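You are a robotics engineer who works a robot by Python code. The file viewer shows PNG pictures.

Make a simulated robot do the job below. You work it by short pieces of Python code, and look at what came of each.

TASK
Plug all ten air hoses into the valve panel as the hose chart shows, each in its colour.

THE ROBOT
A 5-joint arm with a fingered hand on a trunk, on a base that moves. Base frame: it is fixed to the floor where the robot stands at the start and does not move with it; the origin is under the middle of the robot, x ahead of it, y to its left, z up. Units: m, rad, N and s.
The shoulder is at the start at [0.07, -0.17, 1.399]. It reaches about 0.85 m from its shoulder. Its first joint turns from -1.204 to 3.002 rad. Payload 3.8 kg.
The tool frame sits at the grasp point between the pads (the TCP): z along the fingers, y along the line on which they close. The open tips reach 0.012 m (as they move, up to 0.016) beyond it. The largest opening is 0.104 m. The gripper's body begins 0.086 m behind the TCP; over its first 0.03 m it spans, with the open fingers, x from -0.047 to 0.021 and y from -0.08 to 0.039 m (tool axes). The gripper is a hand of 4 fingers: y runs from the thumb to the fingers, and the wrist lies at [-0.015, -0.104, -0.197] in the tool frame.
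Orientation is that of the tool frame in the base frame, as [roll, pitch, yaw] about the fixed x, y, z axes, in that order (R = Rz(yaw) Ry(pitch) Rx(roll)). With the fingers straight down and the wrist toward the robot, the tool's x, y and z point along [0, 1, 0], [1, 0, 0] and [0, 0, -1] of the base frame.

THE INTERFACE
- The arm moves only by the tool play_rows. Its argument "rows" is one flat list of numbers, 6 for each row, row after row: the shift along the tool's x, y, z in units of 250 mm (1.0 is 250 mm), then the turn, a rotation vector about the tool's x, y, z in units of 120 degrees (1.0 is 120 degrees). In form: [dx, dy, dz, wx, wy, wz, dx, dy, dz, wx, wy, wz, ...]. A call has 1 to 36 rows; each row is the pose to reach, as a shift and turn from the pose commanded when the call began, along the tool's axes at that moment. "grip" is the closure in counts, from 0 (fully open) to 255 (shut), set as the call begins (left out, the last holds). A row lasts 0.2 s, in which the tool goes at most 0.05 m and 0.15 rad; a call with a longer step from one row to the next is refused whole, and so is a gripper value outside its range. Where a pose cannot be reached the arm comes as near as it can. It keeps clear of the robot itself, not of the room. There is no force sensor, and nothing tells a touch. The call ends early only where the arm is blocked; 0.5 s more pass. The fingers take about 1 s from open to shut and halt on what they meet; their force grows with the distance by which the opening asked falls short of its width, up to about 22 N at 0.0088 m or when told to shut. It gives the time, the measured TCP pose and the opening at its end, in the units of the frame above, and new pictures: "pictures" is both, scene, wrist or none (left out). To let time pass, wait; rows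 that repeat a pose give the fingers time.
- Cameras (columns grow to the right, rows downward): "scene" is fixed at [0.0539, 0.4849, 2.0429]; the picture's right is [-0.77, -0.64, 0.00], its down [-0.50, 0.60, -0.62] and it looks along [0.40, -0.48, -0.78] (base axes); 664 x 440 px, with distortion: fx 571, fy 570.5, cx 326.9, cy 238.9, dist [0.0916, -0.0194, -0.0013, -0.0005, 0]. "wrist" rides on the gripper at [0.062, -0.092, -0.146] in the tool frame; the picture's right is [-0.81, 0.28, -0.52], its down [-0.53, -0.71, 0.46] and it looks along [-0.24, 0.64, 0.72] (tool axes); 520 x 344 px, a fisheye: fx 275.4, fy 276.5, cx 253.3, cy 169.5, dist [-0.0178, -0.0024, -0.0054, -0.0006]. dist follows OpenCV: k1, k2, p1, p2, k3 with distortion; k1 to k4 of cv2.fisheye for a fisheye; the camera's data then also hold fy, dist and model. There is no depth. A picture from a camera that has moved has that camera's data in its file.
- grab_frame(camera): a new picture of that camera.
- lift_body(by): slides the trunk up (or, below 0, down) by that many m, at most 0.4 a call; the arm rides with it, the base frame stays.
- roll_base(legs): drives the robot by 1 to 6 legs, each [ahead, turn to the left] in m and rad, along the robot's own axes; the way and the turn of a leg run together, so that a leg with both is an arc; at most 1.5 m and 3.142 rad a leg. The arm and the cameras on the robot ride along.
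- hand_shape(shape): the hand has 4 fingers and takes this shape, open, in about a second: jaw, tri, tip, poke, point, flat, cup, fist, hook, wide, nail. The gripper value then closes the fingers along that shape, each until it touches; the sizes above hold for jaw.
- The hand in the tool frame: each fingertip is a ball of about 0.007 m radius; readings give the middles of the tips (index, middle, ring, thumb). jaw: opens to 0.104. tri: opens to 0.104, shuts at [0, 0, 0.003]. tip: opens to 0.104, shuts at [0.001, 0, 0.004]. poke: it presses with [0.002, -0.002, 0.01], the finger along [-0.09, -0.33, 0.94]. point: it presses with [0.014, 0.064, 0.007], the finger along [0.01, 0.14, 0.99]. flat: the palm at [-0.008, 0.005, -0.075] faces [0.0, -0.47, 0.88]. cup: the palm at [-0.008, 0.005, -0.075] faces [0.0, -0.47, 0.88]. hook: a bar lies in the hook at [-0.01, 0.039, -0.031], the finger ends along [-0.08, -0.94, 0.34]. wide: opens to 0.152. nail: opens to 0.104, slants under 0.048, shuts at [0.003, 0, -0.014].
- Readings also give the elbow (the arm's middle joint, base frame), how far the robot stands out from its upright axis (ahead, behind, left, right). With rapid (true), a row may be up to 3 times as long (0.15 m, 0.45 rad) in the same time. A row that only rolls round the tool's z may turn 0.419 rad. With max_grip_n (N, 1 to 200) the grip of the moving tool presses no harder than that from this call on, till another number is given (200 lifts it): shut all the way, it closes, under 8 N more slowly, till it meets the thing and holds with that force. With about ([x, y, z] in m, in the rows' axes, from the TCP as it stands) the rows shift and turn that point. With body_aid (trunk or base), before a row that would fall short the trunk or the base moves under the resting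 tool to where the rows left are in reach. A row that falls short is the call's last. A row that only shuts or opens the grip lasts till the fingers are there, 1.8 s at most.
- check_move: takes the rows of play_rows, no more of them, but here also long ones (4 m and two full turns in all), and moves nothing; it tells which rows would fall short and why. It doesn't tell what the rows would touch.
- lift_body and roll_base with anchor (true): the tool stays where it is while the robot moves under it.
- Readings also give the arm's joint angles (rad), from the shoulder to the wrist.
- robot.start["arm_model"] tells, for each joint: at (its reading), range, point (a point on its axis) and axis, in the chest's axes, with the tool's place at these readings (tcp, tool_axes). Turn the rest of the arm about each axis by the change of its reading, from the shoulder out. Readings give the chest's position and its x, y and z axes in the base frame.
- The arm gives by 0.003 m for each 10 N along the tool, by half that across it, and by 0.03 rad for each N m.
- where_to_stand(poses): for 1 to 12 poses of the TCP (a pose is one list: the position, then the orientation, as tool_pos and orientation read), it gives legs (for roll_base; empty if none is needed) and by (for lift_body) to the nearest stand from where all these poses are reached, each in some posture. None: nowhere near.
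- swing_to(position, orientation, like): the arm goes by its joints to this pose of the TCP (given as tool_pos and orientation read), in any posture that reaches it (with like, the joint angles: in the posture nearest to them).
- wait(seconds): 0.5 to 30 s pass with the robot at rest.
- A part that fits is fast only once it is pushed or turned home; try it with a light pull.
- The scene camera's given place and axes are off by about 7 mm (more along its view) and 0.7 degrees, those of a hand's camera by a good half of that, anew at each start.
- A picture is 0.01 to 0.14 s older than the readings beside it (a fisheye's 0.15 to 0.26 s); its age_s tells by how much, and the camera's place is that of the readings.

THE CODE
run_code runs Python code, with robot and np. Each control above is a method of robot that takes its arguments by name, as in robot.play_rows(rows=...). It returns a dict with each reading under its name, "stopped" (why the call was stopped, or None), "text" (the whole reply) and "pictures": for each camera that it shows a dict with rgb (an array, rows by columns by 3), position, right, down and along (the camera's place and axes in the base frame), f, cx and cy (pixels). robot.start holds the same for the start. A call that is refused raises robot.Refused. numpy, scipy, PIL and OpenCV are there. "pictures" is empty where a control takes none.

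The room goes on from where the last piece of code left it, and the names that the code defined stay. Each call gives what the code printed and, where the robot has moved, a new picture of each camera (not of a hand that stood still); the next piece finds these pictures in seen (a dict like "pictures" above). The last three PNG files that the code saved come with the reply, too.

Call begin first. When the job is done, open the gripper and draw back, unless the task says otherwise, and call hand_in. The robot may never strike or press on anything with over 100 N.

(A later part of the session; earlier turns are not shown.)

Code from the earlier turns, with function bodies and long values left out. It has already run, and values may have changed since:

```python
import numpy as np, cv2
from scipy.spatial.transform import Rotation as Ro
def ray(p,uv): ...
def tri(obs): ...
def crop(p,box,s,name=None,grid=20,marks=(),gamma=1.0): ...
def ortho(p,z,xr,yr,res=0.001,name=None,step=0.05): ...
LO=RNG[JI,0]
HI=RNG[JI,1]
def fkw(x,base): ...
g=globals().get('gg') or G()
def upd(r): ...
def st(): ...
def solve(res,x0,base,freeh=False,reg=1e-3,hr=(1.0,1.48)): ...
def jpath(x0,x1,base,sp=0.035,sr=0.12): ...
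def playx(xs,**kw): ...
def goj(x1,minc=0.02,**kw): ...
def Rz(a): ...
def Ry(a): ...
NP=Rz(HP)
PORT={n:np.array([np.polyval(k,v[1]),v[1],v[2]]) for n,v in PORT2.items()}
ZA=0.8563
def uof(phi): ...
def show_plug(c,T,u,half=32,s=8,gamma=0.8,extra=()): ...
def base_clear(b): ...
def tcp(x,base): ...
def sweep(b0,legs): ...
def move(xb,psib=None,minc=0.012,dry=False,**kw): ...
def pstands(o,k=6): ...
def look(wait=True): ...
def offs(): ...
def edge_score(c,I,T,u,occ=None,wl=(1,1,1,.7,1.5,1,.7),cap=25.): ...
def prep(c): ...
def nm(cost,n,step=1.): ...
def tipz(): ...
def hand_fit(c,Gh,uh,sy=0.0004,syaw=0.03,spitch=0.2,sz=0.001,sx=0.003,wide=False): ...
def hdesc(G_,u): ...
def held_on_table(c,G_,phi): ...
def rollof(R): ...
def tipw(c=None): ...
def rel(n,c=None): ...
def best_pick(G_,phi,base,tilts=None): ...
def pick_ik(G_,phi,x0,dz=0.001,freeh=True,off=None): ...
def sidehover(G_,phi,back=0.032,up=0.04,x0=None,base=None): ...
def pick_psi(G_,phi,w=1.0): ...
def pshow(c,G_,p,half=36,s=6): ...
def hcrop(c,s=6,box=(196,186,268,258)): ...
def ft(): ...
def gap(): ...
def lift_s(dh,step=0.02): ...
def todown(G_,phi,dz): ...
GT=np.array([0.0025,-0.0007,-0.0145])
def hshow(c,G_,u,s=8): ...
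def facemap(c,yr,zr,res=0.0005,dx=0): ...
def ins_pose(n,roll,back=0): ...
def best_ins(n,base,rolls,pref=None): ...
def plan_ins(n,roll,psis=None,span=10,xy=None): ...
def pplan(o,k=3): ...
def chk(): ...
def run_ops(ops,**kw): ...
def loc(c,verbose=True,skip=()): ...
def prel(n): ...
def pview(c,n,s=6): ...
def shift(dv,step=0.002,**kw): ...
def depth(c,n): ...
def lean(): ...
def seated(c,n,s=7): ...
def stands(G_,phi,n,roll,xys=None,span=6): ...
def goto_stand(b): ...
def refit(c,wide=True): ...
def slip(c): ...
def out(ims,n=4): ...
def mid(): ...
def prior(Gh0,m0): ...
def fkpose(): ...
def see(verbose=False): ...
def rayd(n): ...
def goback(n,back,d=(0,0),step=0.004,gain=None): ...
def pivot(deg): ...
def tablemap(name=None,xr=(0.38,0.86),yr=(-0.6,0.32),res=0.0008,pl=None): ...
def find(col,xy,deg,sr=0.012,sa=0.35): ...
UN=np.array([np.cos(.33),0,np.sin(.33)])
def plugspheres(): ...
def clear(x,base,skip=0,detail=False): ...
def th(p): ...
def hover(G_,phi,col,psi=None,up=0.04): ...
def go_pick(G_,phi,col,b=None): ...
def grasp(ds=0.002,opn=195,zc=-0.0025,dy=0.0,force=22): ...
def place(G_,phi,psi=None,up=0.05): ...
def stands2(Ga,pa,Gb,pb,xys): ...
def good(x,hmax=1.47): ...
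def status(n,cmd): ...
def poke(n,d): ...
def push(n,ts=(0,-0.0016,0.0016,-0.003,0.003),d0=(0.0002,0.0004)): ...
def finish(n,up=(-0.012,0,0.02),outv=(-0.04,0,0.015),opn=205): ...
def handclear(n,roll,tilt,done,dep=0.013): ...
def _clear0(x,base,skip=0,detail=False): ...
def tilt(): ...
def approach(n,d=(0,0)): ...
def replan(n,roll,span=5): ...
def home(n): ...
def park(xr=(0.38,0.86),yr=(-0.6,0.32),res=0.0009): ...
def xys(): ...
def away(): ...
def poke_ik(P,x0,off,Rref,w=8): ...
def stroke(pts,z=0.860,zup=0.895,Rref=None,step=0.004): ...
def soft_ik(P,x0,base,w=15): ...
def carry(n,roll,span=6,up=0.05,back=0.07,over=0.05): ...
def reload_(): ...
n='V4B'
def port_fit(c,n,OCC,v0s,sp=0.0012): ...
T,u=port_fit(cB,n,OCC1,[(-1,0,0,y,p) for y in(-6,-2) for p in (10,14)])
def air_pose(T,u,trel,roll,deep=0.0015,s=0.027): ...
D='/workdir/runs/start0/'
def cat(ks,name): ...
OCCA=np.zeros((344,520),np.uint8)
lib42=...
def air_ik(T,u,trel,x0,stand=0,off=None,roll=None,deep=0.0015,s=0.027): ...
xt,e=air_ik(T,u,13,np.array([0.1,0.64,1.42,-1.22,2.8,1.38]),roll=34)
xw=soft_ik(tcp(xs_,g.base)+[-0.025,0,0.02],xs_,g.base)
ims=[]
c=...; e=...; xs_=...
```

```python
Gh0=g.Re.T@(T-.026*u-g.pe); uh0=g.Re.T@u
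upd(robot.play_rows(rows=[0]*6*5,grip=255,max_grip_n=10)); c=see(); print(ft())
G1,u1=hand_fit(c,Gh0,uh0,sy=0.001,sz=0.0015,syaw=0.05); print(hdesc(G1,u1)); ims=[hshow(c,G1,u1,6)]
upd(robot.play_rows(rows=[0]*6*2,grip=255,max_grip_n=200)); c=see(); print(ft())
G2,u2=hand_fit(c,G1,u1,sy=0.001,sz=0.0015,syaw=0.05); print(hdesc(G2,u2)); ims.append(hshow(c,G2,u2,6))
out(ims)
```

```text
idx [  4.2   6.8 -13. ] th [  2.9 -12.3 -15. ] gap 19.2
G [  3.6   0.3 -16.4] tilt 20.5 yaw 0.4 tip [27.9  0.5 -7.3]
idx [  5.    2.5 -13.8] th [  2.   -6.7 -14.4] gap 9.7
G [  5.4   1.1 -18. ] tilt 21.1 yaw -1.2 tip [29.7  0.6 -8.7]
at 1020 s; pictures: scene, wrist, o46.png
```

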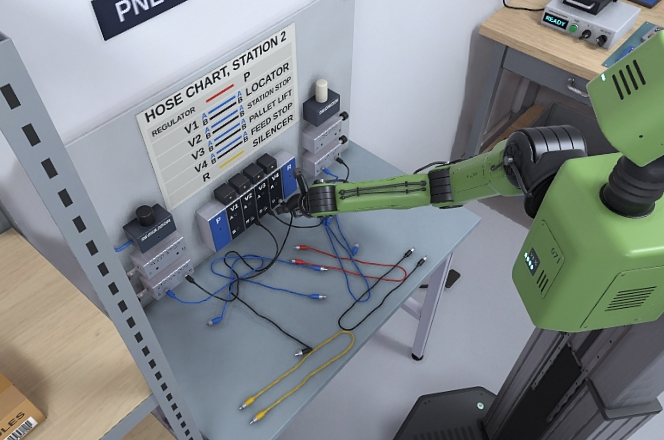

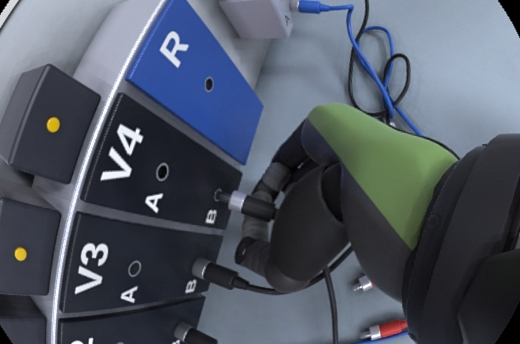

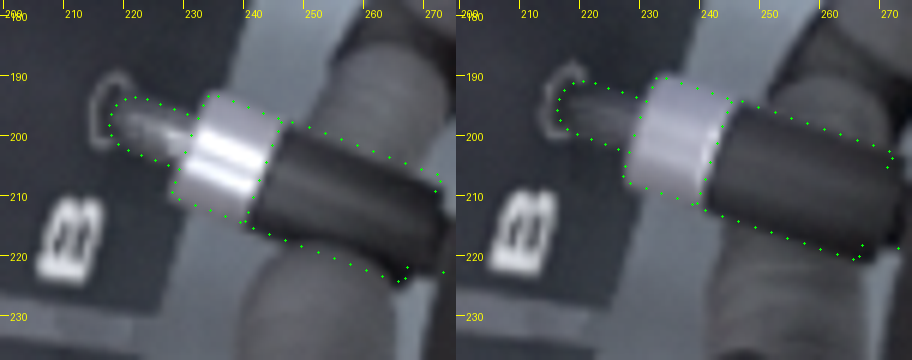

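```python
lib42+='''
def pfit(c,n,OCC,pits=(0,10,20,30),yaws=(-15,-7,0,7),sp=0.0012):
    I=prep(c)
    def f(v):
        u=NP@Rz(v[3]*.04)@Ry(-v[4]*.04)@np.array([1.,0,0]); return PORT[n]+NP@(np.array([.001,0,0])+v[:3]*.0005),u
    def cost(v):
        T,u=f(v); s,a,L=edge_score(c,I,T,u,wl=(.6,1,1,.5,1.6,1,.7),cap=18.); a=np.clip(a.round().astype(int),0,[519,343])
        return -(s*(OCC[a[:,1],a[:,0]]==0)).sum()+6*((v[:3]*.0005/sp)**2).sum()
    R_=[]
    for p_ in pits:
        for y_ in yaws:
            v0=np.array([0,0,0,np.radians(y_)/.04,np.radians(p_)/.04]); v=v0+nm(lambda v:cost(v+v0),5); R_.append((cost(v),v))
    R_.sort(key=lambda a:a[0])
    for s,v in R_[:3]: print(round(s),'tip',(v[:3]*.5+[1,0,0]).round(1),'yaw,pitch',np.degrees(v[3:]*.04).round(1))
    return f(R_[0][1])
'''
open(D+'lib42.py','w').write(lib42); exec(lib42)
OCCB=np.zeros((344,520),np.uint8); cv2.fillPoly(OCCB,[np.array([(274,150),(520,125),(520,344),(268,344)])],1)
T2,u2=pfit(c,n,OCCB); print(hdesc(g.Re.T@(T2-.026*u2-g.pe),g.Re.T@u2))
print(np.array(g.r['fingertips']).round(4))
out([show_plug(c,T2,u2,half=45,s=6,gamma=.6),crop(c,(190,150,330,290),4,gamma=.6)])
```

```text
-803 tip [ 0.9 -0.1  0.2] yaw,pitch [-2.4 23.4]
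-803 tip [ 0.9 -0.1  0.1] yaw,pitch [-2.4 23.4]
-803 tip [ 0.9 -0.1  0.1] yaw,pitch [-2.3 23.4]
G [  6.   -0.4 -20.2] tilt 21.0 yaw -1.0 tip [ 30.3  -0.9 -10.9]
[[ 0.005   0.0025 -0.0138]
 [-0.008  -0.0018 -0.0603]
 [-0.0249 -0.0033 -0.0656]
 [ 0.002  -0.0067 -0.0144]]
at 1020 s; pictures: o47.png
```

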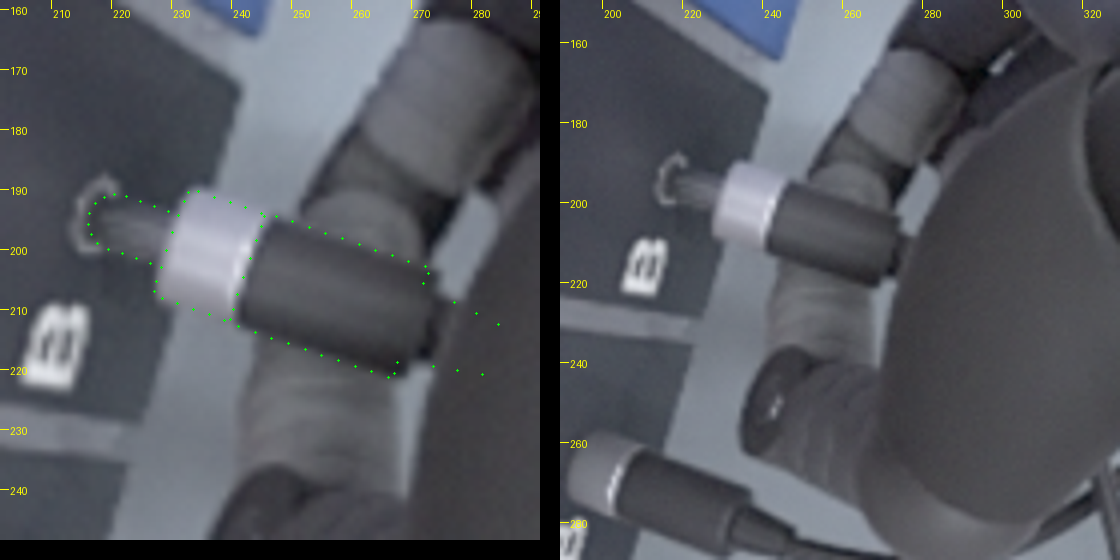

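```python
for gr in (243,235,227,219,210,195):
    upd(robot.play_rows(rows=[0]*6*1,grip=gr,max_grip_n=10)); print(gr,round(gap()*1000,1),end='; ')
c=see(); T3,u3=pfit(c,n,OCCA,pits=(25,32)); print(hdesc(g.Re.T@(T3-.026*u3-g.pe),g.Re.T@u3))
cA=c
out([show_plug(c,T,u,half=45,s=6,gamma=.6),show_plug(c,T3,u3,half=45,s=6,gamma=.6)])
```

```text
243 21.5; 235 23.5; 227 24.9; 219 27.2; 210 32.4; 195 40.9; -152 tip [1.2 0.  0. ] yaw,pitch [-16.6  22.8]
-143 tip [ 1.2 -0.1  0.3] yaw,pitch [-18.1  32.8]
-119 tip [1.5 0.1 0.2] yaw,pitch [ 2.  18.5]
G [  4.8  -5.4 -15.7] tilt 14.0 yaw 10.2 tip [29.6 -0.8 -9.5]
at 1026 s; pictures: scene, wrist, o48.png
```

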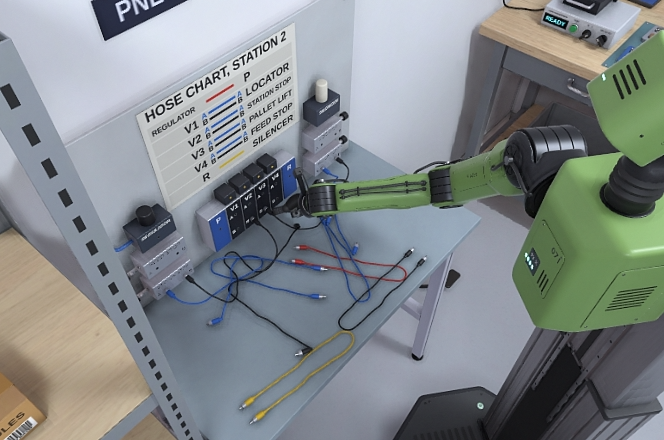

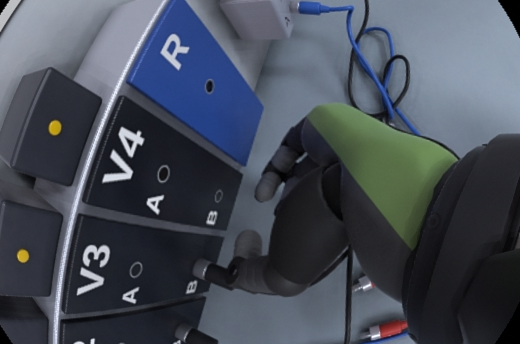

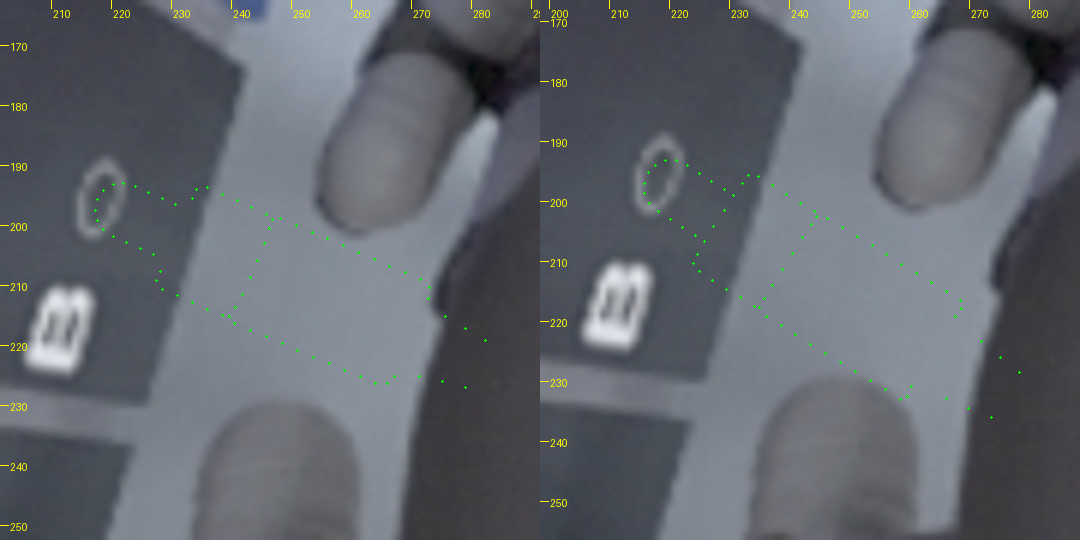

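```python
g.sp,g.sr=0.02,0.09
xs_,e=air_ik(T,u,13,g.x,stand=0.035,off=offs()); playx(jpath(g.x,xs_,g.base,.008,.05))
park(); crop(g.S,(150,170,450,400),4,'z.png',gamma=.8)
```

```text
at 1033 s; pictures: scene, wrist, o49.png, z.png
```

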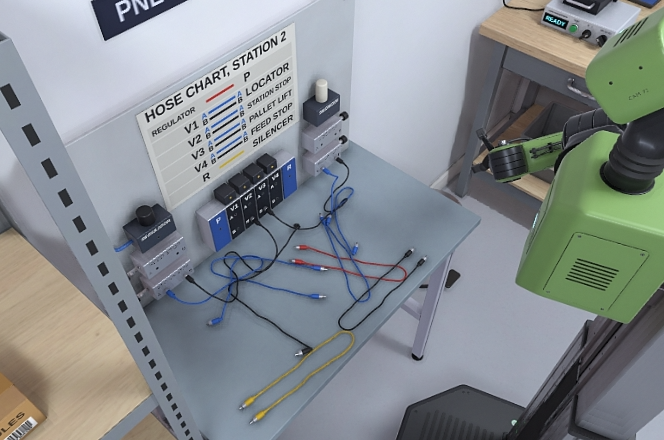

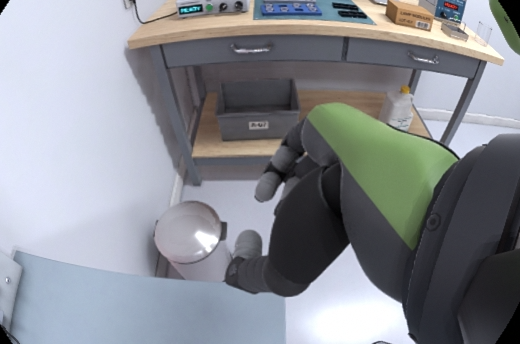

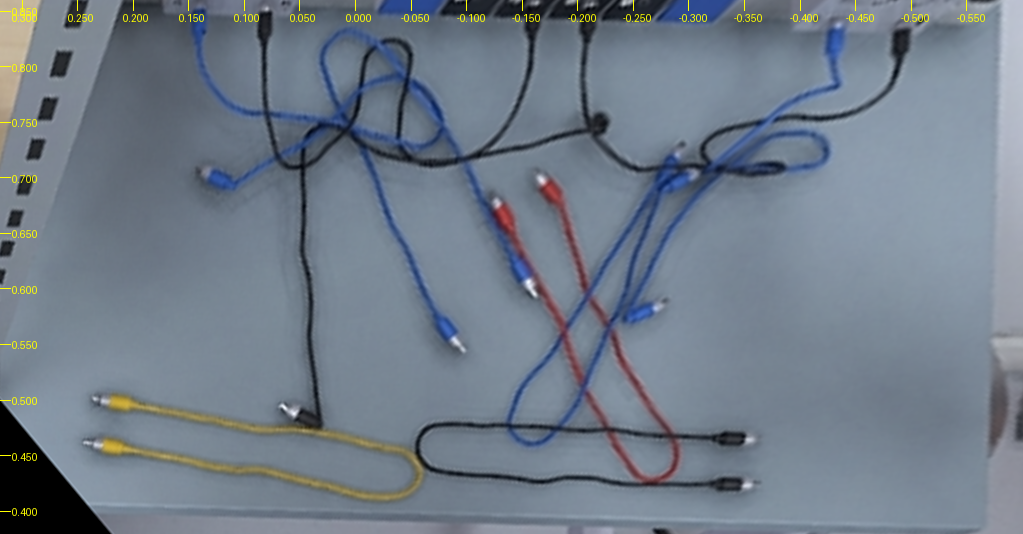

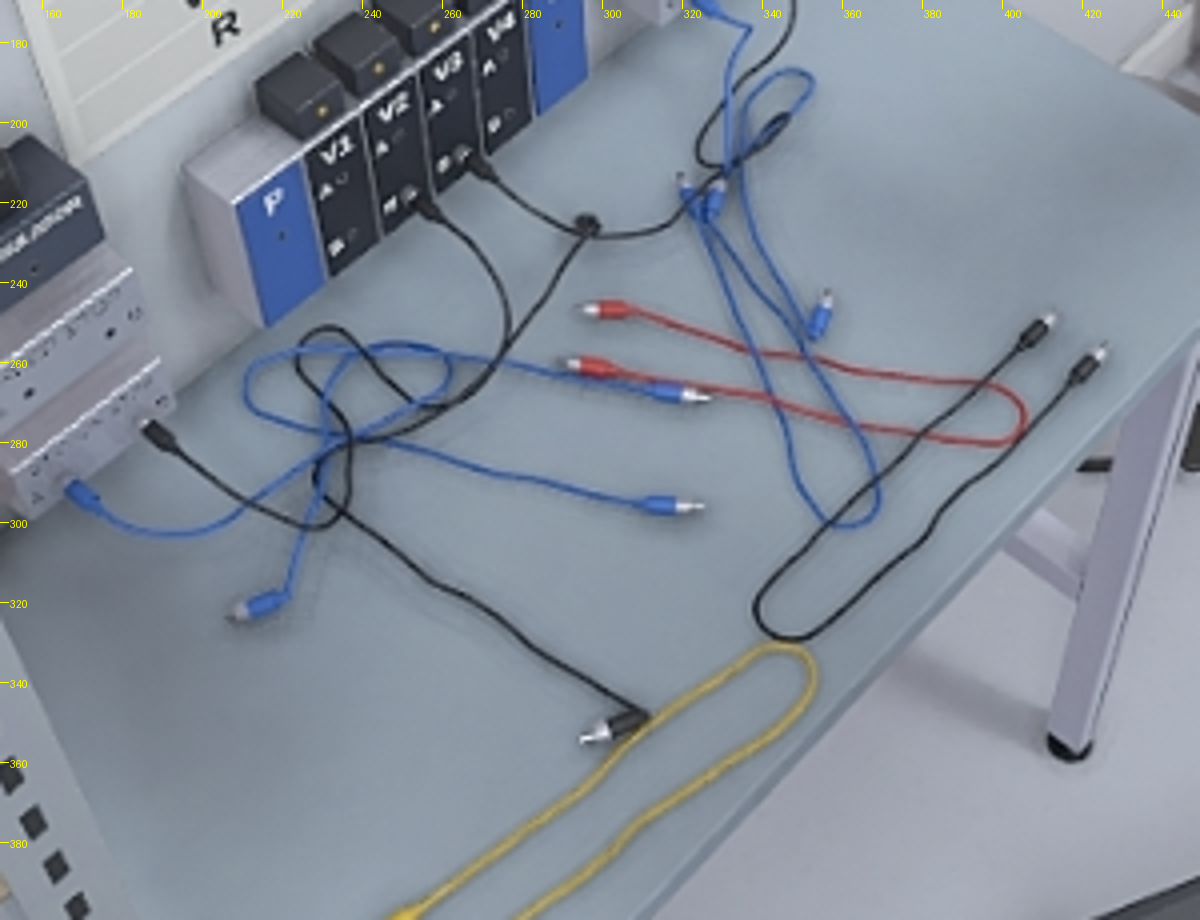

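```python
Gq=np.array([0.70,-0.20,ZA]); g.tilt=20
o=pick_psi(Gq,0.0,0.3); print([(round(a[0],2),round(a[1],2),a[2].round(2)) for a in o[:3]])
psi=o[0][1]; b=np.r_[g.base[:2],psi]; x=o[0][2].copy(); x[5]=min(1.48,x[5]+0.10); x=soft_ik(np.array([0.665,-0.20,0.965]),x,b); g.sp,g.sr=0.04,0.13
move(x,psi); c=see(True); st(); cA=c
out([crop(c,(60,40,360,344),3,gamma=.75)])
```

```text
[(np.float64(1.18), np.float64(1.08), array([ 0.07,  0.63,  1.23, -1.71,  2.59,  1.38])), (np.float64(1.22), np.float64(1.12), array([ 0.07,  0.62,  1.11, -1.61,  2.62,  1.4 ])), (np.float64(1.31), np.float64(1.15), array([ 0.08,  0.61,  0.99, -1.51,  2.65,  1.43]))]
move alttlatlatal clear 0.073 box [ 0.42 -0.56  0.95] [ 0.66 -0.18  1.05]
loc ['LOCA', 'R', 'V3A', 'V4A', 'V4B'] shift [-0.9 -0.2 -0.7] res [0.  0.1 0.  0.  0.1]
p [ 0.6701 -0.1988  0.9512] rpy [179.3 -20.3   0.7] x [-0.03    0.618   1.419  -1.812   2.646   1.4744] base [ 0.0521 -0.2234  1.086 ] w 0.025
at 1047 s; pictures: scene, wrist, o50.png
```

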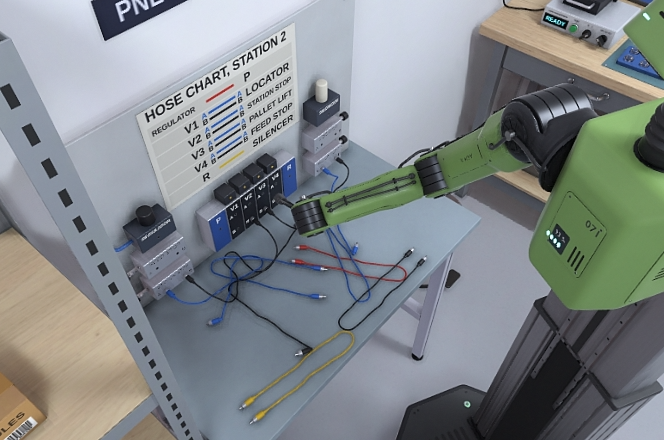

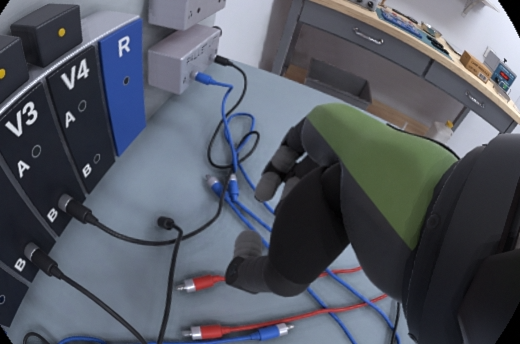

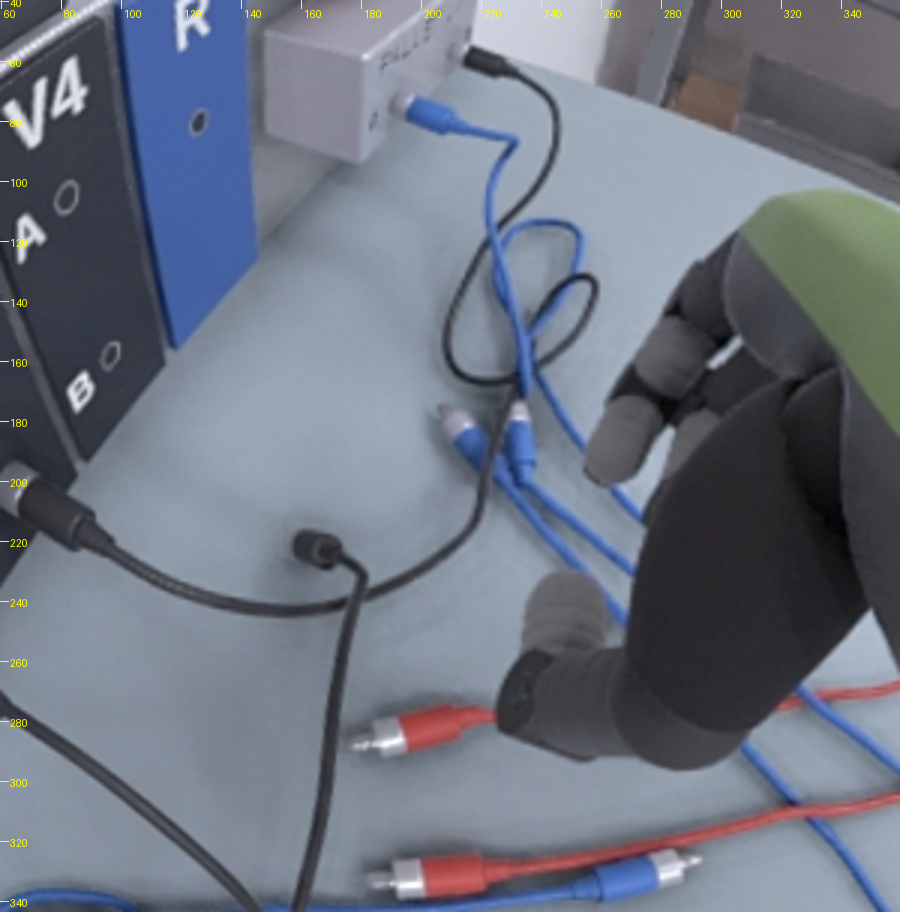

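```python
S=g.S
print('tail',tri([(cA,(169,223)),(S,(296,225.5))]))
def curve3(ca,pa,cb,pb):
    """points of polyline pa (camera ca) matched by epipolar geometry against polyline pb (camera cb)"""
    pb=np.array(pb,float); t=np.linspace(0,len(pb)-1,400); B=np.c_[np.interp(t,range(len(pb)),pb[:,0]),np.interp(t,range(len(pb)),pb[:,1])]
    db=ray(cb,B); o=[]
    for uv in pa:
        da=ray(ca,np.array(uv,float)); nn=np.cross(da,np.array(cb['position'])-ca['position']); nn/=np.linalg.norm(nn); k=np.abs(db@nn).argmin()
        o.append(tri([(ca,uv),(cb,B[k])])[0])
    return np.array(o)
x=soft_ik(tcp(g.x,g.base)+[-0.045,0.05,0.0],g.x,g.base); goj(x); cB=see(True)
out([crop(cA,(60,150,300,344),3,gamma=.75),crop(cB,(20,110,260,344),3,gamma=.75)])
```

```text
tail (array([ 0.7374, -0.2079,  0.8777]), [array([-1.3,  1.2]), array([ 0.6, -0.3])])
loc ['R', 'REG', 'V3A', 'V4A', 'V4B'] shift [-1.   0.1  0.8] res [0.1 0.  0.1 0.1 0.3]
at 1049 s; pictures: scene, wrist, o51.png
```

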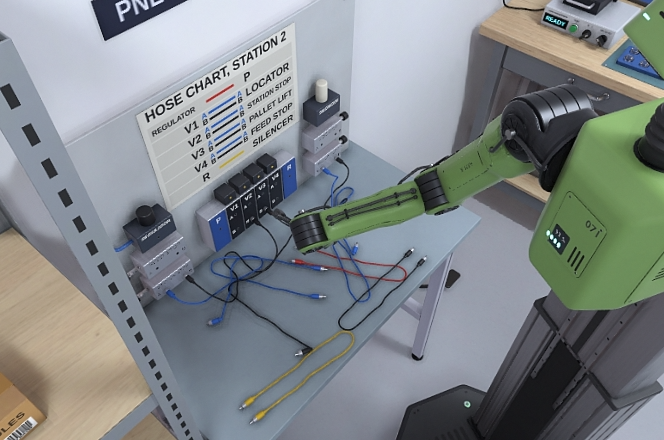

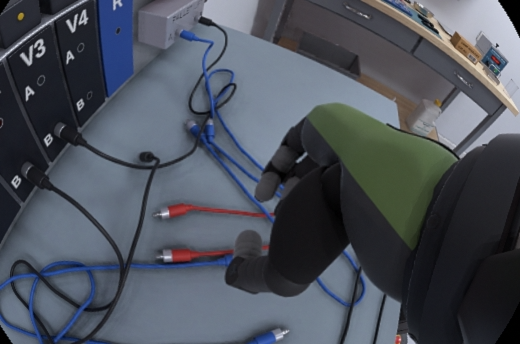

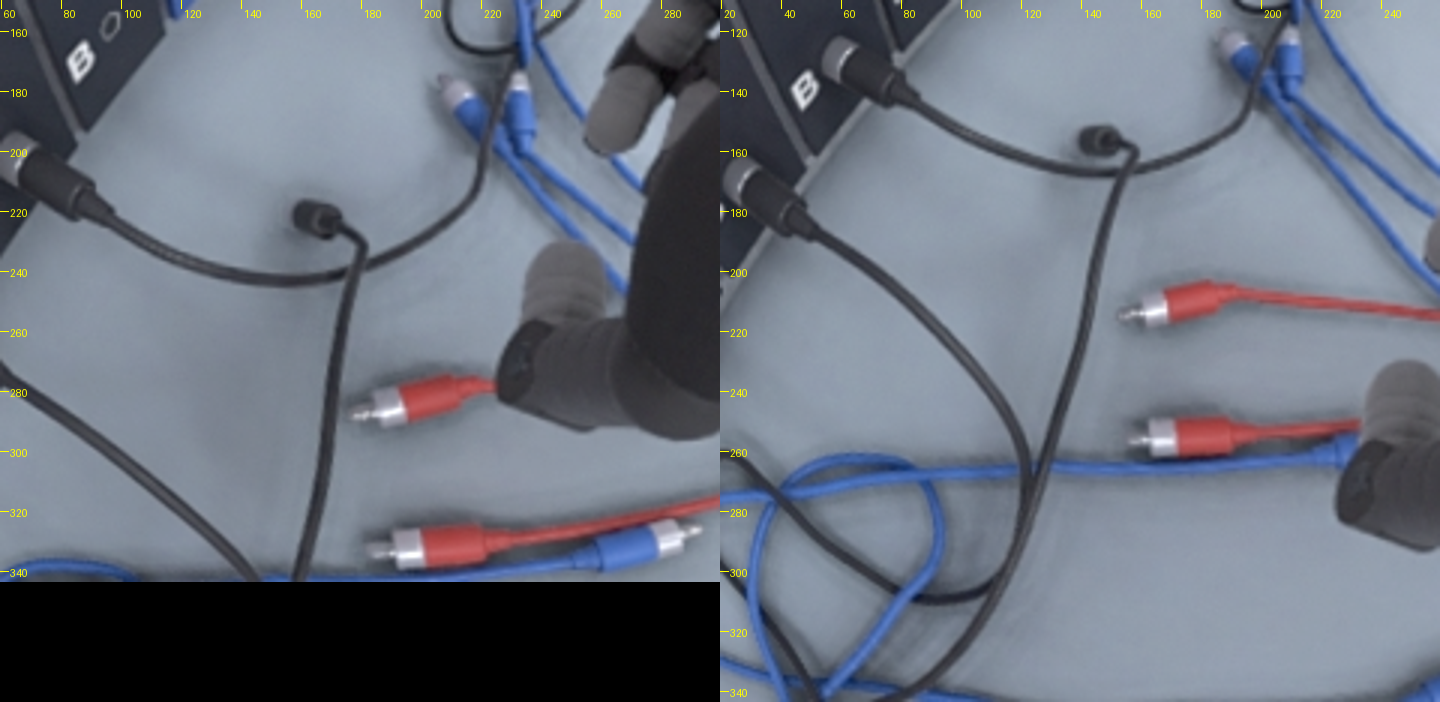

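```python
print('tail',tri([(cA,(169,222.5)),(cB,(149,156))])); print('bend',tri([(cA,(180,231)),(cB,(157,160))]))
pb=[(157,160),(152,171),(146,190),(142,212),(137,235),(131,255),(124,278),(118,295),(108,315),(97,330),(80,342)]
print(curve3(cA,[(177,240),(173,260),(170,280),(168,300),(164,320),(159,342)],cB,pb))
print('V3B',curve3(cA,[(120,236),(150,243),(180,238),(205,225),(218,210)],cB,[(85,144),(100,155),(120,163),(145,167),(160,166),(180,158),(194,148),(200,132)]))
print('V2B',curve3(cA,[(62,274),(90,293),(120,318),(143,341)],cB,[(50,188),(70,200),(90,218),(108,238),(120,258),(122,275)]))
```

```text
tail (array([ 0.739, -0.213,  0.871]), [array([-0.2,  0.1]), array([ 0.1, -0. ])])
bend (array([ 0.7212, -0.2006,  0.8909]), [array([-0.3,  0.1]), array([ 0.2, -0.1])])
[[ 0.7193 -0.1905  0.894 ]
 [ 0.7136 -0.1703  0.9012]
 [ 0.7089 -0.1538  0.9024]
 [ 0.7039 -0.1383  0.9035]
 [ 0.7022 -0.1235  0.8928]
 [ 0.6993 -0.1053  0.8921]]
V3B [[ 0.7521 -0.1618  0.9263]
 [ 0.7326 -0.171   0.9149]
 [ 0.719  -0.196   0.8875]
 [ 0.705  -0.2221  0.8777]
 [ 0.7012 -0.2519  0.8622]]
V2B [[ 0.7769 -0.1136  0.9278]
 [ 0.7515 -0.1133  0.926 ]
 [ 0.7272 -0.1086  0.9169]
 [ 0.7294 -0.098   0.7828]]
at 1049 s; pictures: none, as the robot has not moved
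```

```python
x=soft_ik(np.array([0.62,-0.01,0.97]),g.x,g.base); print(x,clear(x,g.base)); goj(x); cC=see(True); st()
out([ortho(cC,ZA,(0.62,0.86),(-0.14,0.18),0.0003)])
```

```text
[ 0.3617  0.3655  1.2087 -1.8793  2.6033  1.4744] 0.06102637353254245
loc ['P', 'V1A', 'V1B'] shift [ 0.2  0.6 -0.8] res [0.1 0.2 0. ]
p [ 0.6232 -0.0105  0.953 ] rpy [-166.8   -8.7   -5.8] x [ 0.361   0.365   1.204  -1.876   2.606   1.4754] base [ 0.0521 -0.2234  1.086 ] w 0.025
at 1051 s; pictures: scene, wrist, o52.png
```

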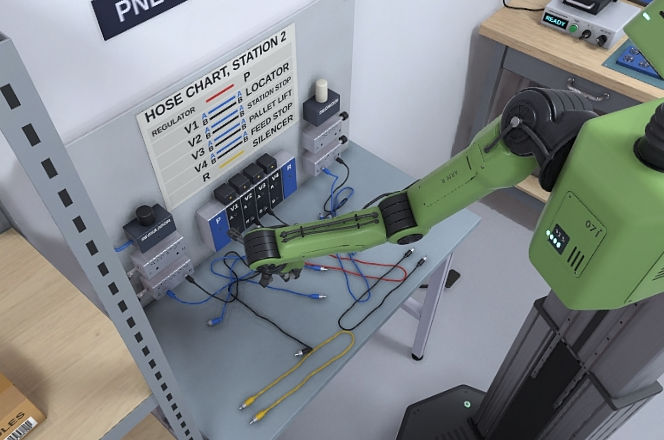

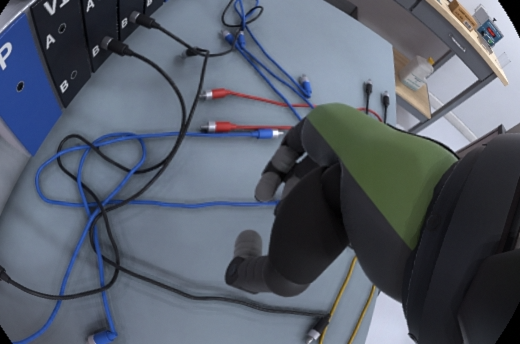

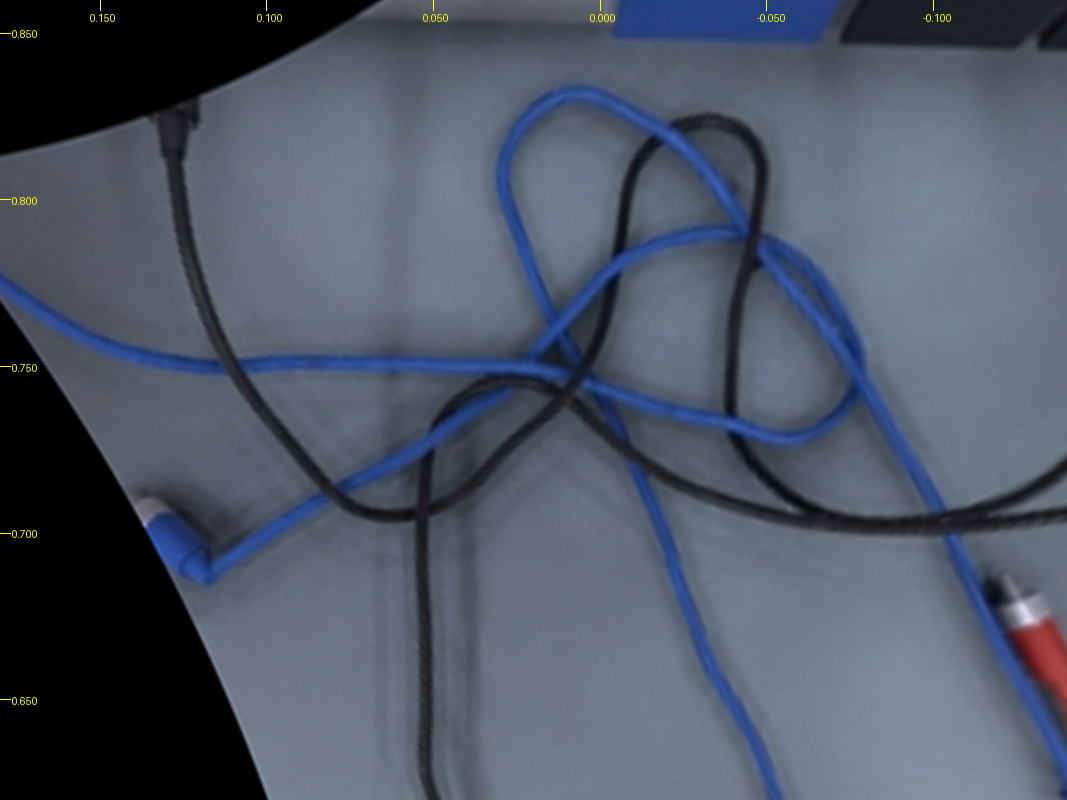

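```python
g.tilt=20; g.rev=False
pk=find('black',(0.487,0.048),60)
o=stands(*pk[:2],'V4B',12,xys(),span=6); pstands(o)
```

```text
black [0.4839 0.0451] 66
2.6 [0.09 0.23 0.22] 0.17 [-0.54  0.41  2.04 -0.82  1.09  1.36] [ 0.75  0.57  0.84 -1.33  1.57  1.32] 12
2.63 [0.05 0.23 0.26] 0.26 [-0.4   0.36  1.73 -0.64  1.05  1.42] [ 0.99  0.7   0.87 -1.6   1.45  1.16] 12
2.8 [ 0.05 -0.22  1.75] 0.87 [-0.7   0.79  2.02 -1.61  2.72  1.34] [ 0.46  0.59  1.07 -1.64  2.31  1.39] 12
2.81 [ 0.05 -0.22  1.75] 0.87 [-0.72  0.8   2.03 -1.6   2.73  1.34] [ 0.44  0.58  1.05 -1.61  2.32  1.4 ] 12
3.04 [ 0.05 -0.3   1.83] 1.0 [-0.51  0.72  1.76 -1.53  2.64  1.38] [ 0.5   0.59  0.92 -1.6   2.4   1.4 ] 12
3.14 [0.   0.15 0.31] 0.44 [-0.04  0.26  2.14 -1.42  0.94  1.28] [ 0.98  0.77  0.78 -1.56  1.56  1.18] 12
at 1051 s; pictures: none, as the robot has not moved
```

```python
ims=[go_pick(*pk,(0.075,0.225,0.24))]; st(); c=g.c
ims.append(ortho(c,ZA,(0.43,0.55),(-0.01,0.11),0.00025,step=0.02)); out(ims)
```

```text
legs [[0.0, 0.87], [0.35, 0.0], [0.0, -1.26], [0.2, 0.0], [0.0, -0.46]]
move taltallat clear 0.061 box [ 0.41 -0.13  0.96] [0.47 0.02 1.05]
plug [0.484  0.0445 0.8563] 60.5 moved [ 0.2 -0.5  0. ]
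p [0.4717 0.0149 0.8831] rpy [179.4 -19.4  66.3] x [-0.497   0.396   1.756  -0.569   1.058   1.4703] base [0.0761 0.2269 0.212 ] w 0.0257
at 1075 s; pictures: scene, wrist, o53.png
```

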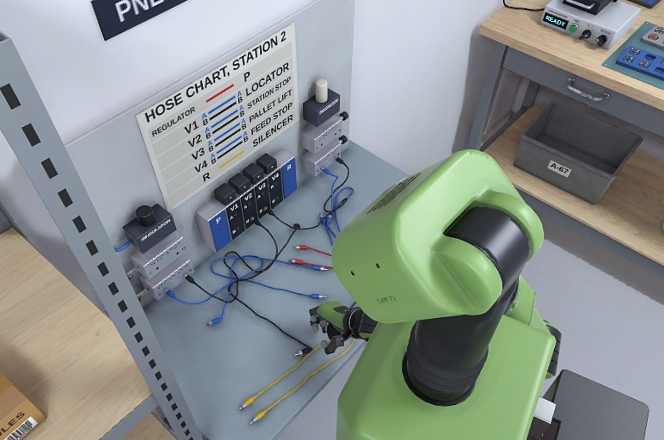

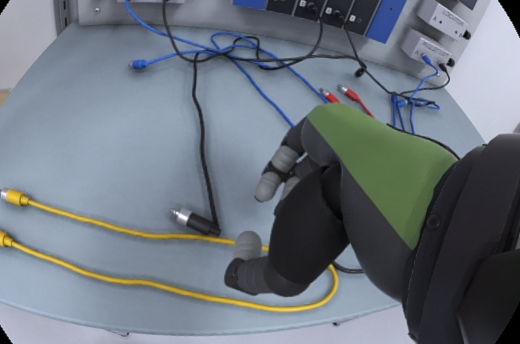

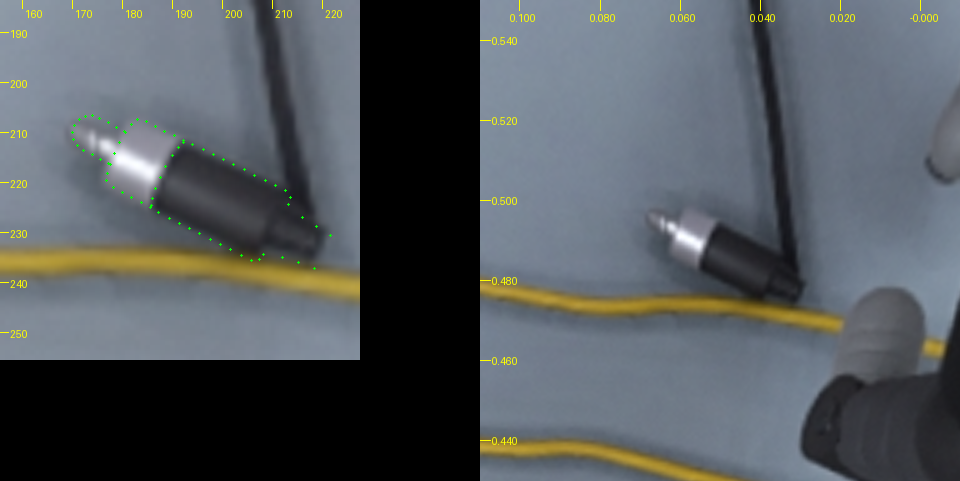

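```python
goj(soft_ik(tcp(g.x,g.base)+[0.01,0.01,0.035],g.x,g.base),0.005)
upd(robot.hand_shape(shape='poke')); upd(robot.play_rows(rows=[0]*6,grip=255,max_grip_n=200))
stroke([(0.516,0.058),(0.525,0.02),(0.54,-0.012)],z=0.8572)
goj(soft_ik(tcp(g.x,g.base)+[-0.02,0,0.02],g.x,g.base),0.005); c=look()
out([ortho(c,ZA,(0.44,0.60),(-0.05,0.11),0.0003,step=0.02)])
```

```text
stroke clear 0.028 lean 18..20
at 1091 s; pictures: scene, wrist, o54.png
```

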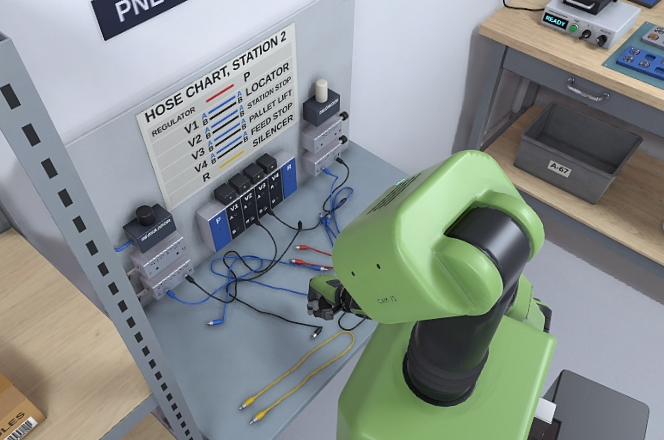

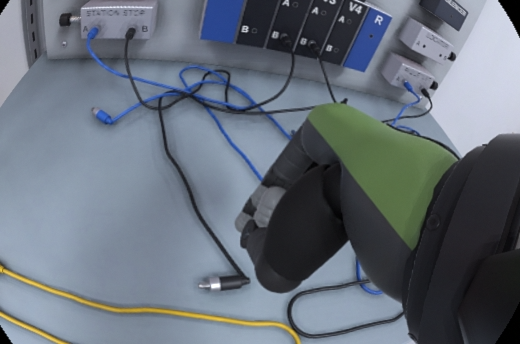

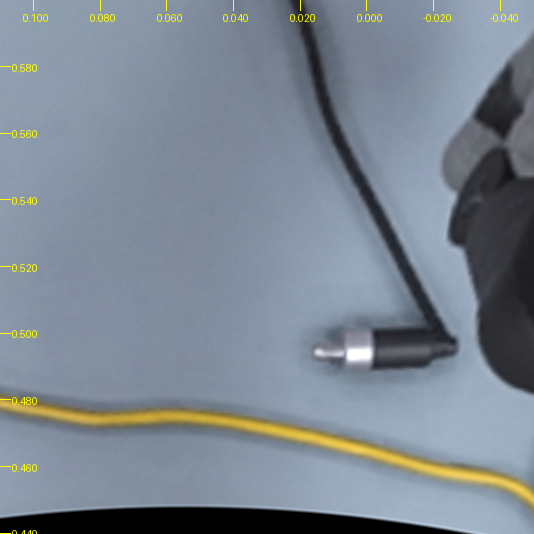

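```python
upd(robot.hand_shape(shape='nail'))
pk=(np.array([0.495,-0.0095,ZA]),np.radians(93),'black')
o=pick_psi(*pk[:2],0); print([(round(a[0],2),round(a[1],2),a[2].round(2)) for a in o[:3]])
ims=[go_pick(*pk)]; st(); out(ims)
```

```text
[(np.float64(2.07), np.float64(0.59), array([-0.77,  0.76,  1.47, -0.01,  1.38,  1.44])), (np.float64(2.96), np.float64(0.56), array([-0.8 ,  0.81,  1.56, -0.06,  1.42,  1.42])), (np.float64(3.95), np.float64(0.24), array([-0.88,  1.45,  2.11, -0.39,  1.82,  1.26]))]
move lattal clear 0.089 box [ 0.45 -0.11  0.95] [0.55 0.06 1.04]
plug [ 0.4956 -0.0113  0.8563] 94.9 moved [ 0.6 -1.8  0. ]
p [ 0.4996 -0.0434  0.8838] rpy [-179.1  -20.1   93. ] x [-0.799   0.806   1.367   0.112   1.44    1.4863] base [0.0781 0.2227 0.598 ] w 0.027
at 1104 s; pictures: scene, wrist, o55.png
```

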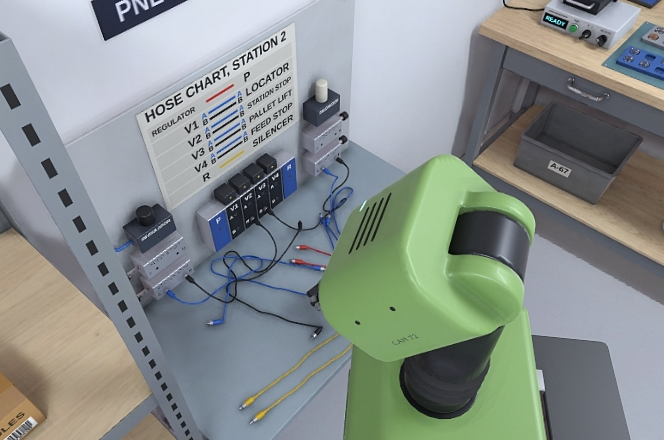

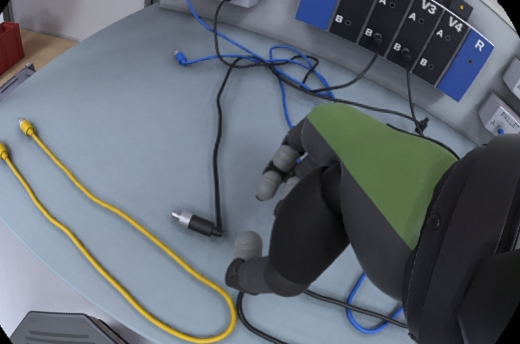

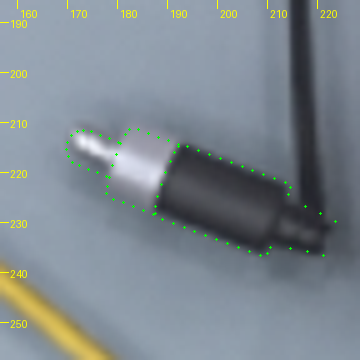

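```python
ims=grasp(ds=0.0005,opn=208); out(ims)
```

```text
refit [4.9 0.6 0. ] 4.8
kept hover fit
down [-0.  -0.   0.1 -0.4  2.2 -0.6] [0.8571, 0.8583]
shut idx [  3.5   9.4 -14.8] th [  3.  -11.8 -17. ] gap 21.3 G [  1.4  -2.1 -14.5] tilt 17.9 yaw 6.9 tip [26.   1.  -6.6]
priors [  1.1  -2.7 -13.6] [  1.1  -2.9 -12.3]
up idx [  4.6   8.3 -13.6] th [  1.2 -11.9 -16.4] gap 20.7 G [  0.3  -2.8 -13. ] tilt 26.3 yaw 7.7 tip [23.4  0.7 -1.6]
at 1115 s; pictures: scene, wrist, o56.png
```

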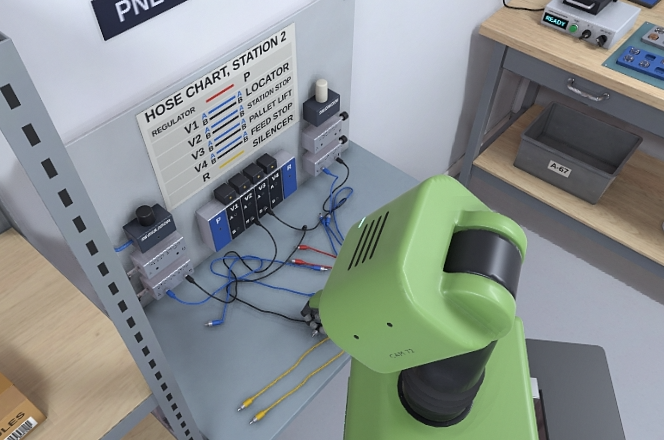

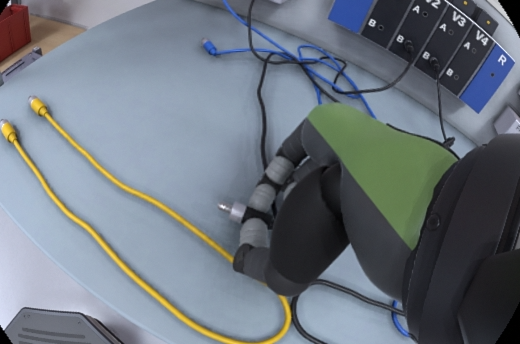

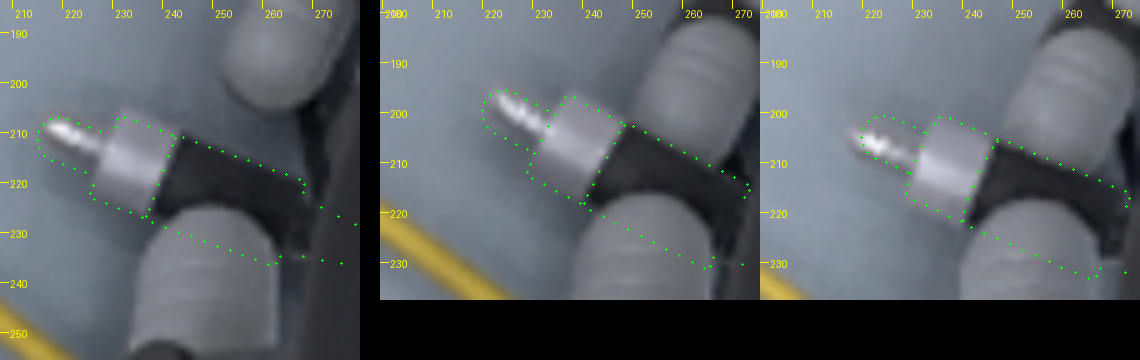

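```python
def dir_ik(P,a,x0,base,freeh=False,wr=8):
    return solve(lambda p,R:np.r_[(p+R@GT-P)*1000,(R@UN-a)*60,R[2,1]*wr],x0,base,freeh,reg=0.3,hr=(1.1,1.48))
st()
for psi in (0.6,0.3,0.0):
  b=np.r_[g.base[:2],psi]
  for P in ([0.48,-0.05,0.93],[0.45,-0.2,0.98],[0.43,-0.35,1.05]):
    x=g.x.copy(); o=[]
    for hd in range(95,230,15):
        a=uof(np.radians(hd)); x,e=dir_ik(np.array(P),a,x,b,True); p,R=fkw(x,b); o.append((hd,round(e),round(np.degrees(np.arcsin(R[2,1])))))
    print(psi,P,o[::2],x.round(2))
```

```text
p [ 0.4957 -0.0088  0.8613] rpy [179.9 -17.9  94.8] x [-0.777   0.75    1.464  -0.016   1.335   1.4683] base [0.0781 0.2227 0.598 ] w 0.0057
0.6 [0.48, -0.05, 0.93] [(95, 1, -9), (125, 0, 0), (155, 1, 9), (185, 4, 33), (215, 16, 48)] [-1.12  1.62  1.13  1.98  0.67  1.2 ]
0.6 [0.45, -0.2, 0.98] [(95, 11, -16), (125, 1, -4), (155, 2, 14), (185, 14, 31), (215, 42, 32)] [-1.12  1.3   0.64  1.98  0.52  1.3 ]
0.6 [0.43, -0.35, 1.05] [(95, 0, 2), (125, 0, -2), (155, 12, 2), (185, 30, 5), (215, 48, 3)] [-1.12  1.2   0.08  1.98  0.12  1.34]
0.3 [0.48, -0.05, 0.93] [(95, 0, 0), (125, 0, 0), (155, 0, 0), (185, 2, 12), (215, 5, 36)] [-1.12  2.19  1.3   1.84  0.64  1.16]
0.3 [0.45, -0.2, 0.98] [(95, 1, -5), (125, 0, 0), (155, 1, 9), (185, 4, 31), (215, 30, 34)] [-1.12  1.77  0.9   1.98  0.61  1.23]
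0.3 [0.43, -0.35, 1.05] [(95, 1, -8), (125, 0, 0), (155, 2, 6), (185, 24, 12), (215, 46, 12)] [-1.12  1.59  0.38  1.98  0.33  1.3 ]
0.0 [0.48, -0.05, 0.93] [(95, 0, 0), (125, 0, 0), (155, 0, 0), (185, 0, -1), (215, 15, 7)] [-0.75  2.54  1.66  1.31  0.83  1.1 ]
0.0 [0.45, -0.2, 0.98] [(95, 0, 0), (125, 0, 0), (155, 0, 0), (185, 2, 11), (215, 15, 26)] [-1.12  2.32  1.    1.98  0.58  1.17]
0.0 [0.43, -0.35, 1.05] [(95, 0, 0), (125, 0, 0), (155, 0, 0), (185, 14, 7), (215, 36, 9)] [-1.12  2.05  0.55  1.98  0.43  1.23]
at 1115 s; pictures: none, as the robot has not moved
```

```python
g.sp,g.sr=0.02,0.09
x=soft_ik(tcp(g.x,g.base)+[0.01,0.01,0.08],g.x,g.base); goj(x,0.005); chk(); c=see(); im=refit(c)
uh=g.uh.copy(); g.uh=np.array([np.cos(.28),0,np.sin(.28)])
for xy in [tuple(g.base[:2]),(0.05,0.15),(0.0,0.15),(0.05,0.075),(0.05,0.0)]:
    print(np.round(xy,2)); pplan(plan_ins('FEEDB',-8,span=8,xy=xy),2)
g.uh=uh; out([im])
```

```text
hand G [  0.9  -2.7 -12.9] tilt 26.2 yaw 3.3 tip [24.2 -1.2 -1.5]
[0.08 0.22]
[0.05 0.15]
1.7 1.05 [ 0.2639  0.7937  0.9924 -1.7296  2.3146  1.454 ] (-12, -8.0, -6.7, 0.012)
1.86 1.08 [ 0.2574  0.7829  0.8748 -1.6345  2.3476  1.482 ] (-13, -8.3, -6.9, 0.012)
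[0.   0.15]
1.78 1.12 [ 0.4047  0.88    0.7101 -1.5907  2.2273  1.4283] (-15, -8.0, -5.5, 0.012)
1.94 1.08 [ 0.4103  0.8954  0.8505 -1.7098  2.1892  1.3935] (-15, -8.0, -5.8, 0.012)
[0.05 0.08]
2.04 1.19 [ 0.3257  0.7816  0.7977 -1.6732  2.3876  1.4758] (-13, -8.0, -6.4, 0.012)
2.06 1.15 [ 0.3248  0.7969  0.9412 -1.7926  2.3527  1.4422] (-12, -8.0, -6.7, 0.012)
[0.05 0.  ]
2.35 1.29 [ 0.4097  0.8076  0.7375 -1.7416  2.402   1.4498] (-13, -8.0, -6.2, 0.012)
2.4 1.33 [ 0.4244  0.803   0.5934 -1.6308  2.424   1.4746] (-14, -8.0, -5.8, 0.012)
at 1119 s; pictures: scene, wrist, o57.png
```

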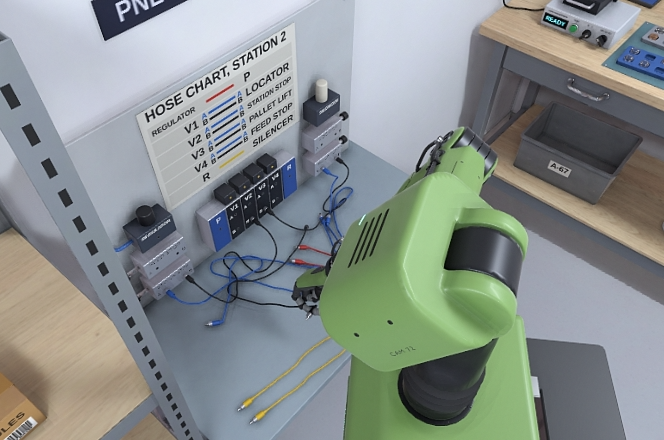

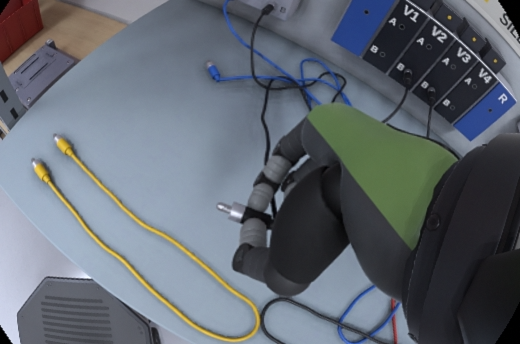

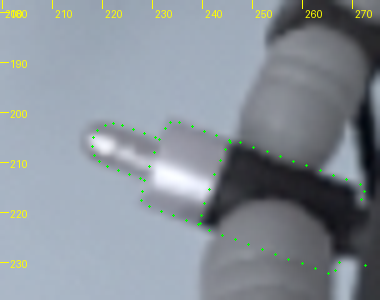

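```python
x=soft_ik(np.array([0.55,0.04,0.99]),g.x,g.base); goj(x,0.01); chk()
bs=sweep(g.base,[[-0.085,0]]); print(bs[-1],min(base_clear(b) for b in bs),min(clear(g.x,b) for b in bs))
upd(robot.roll_base(legs=[[-0.085,0]])); chk(); st()
g.uh=np.array([np.cos(.28),0,np.sin(.28)]); o=plan_ins('FEEDB',-8,span=5); pplan(o,2); g.uh=uh
c=see(); out([refit(c)])
```

```text
[0.0079 0.1748 0.598 ] 0.02788568019565349 0.1318021441526529
p [ 0.4788 -0.0029  0.975 ] rpy [-173.3  -17.4   94.4] x [-0.96    1.267   1.873  -0.332   1.862   1.4705] base [0.0085 0.1814 0.596 ] w 0.0052
1.56 1.05 [ 0.3635  0.8651  0.8217 -1.6262  2.2122  1.4267] (-14, -8.0, -5.9, 0.012)
1.89 1.01 [ 0.3799  0.8867  0.9622 -1.7523  2.1643  1.3856] (-14, -8.0, -6.1, 0.012)
hand G [  0.9  -2.7 -12.5] tilt 23.4 yaw 1.8 tip [24.7 -1.9 -2.1]
at 1125 s; pictures: scene, wrist, o58.png
```

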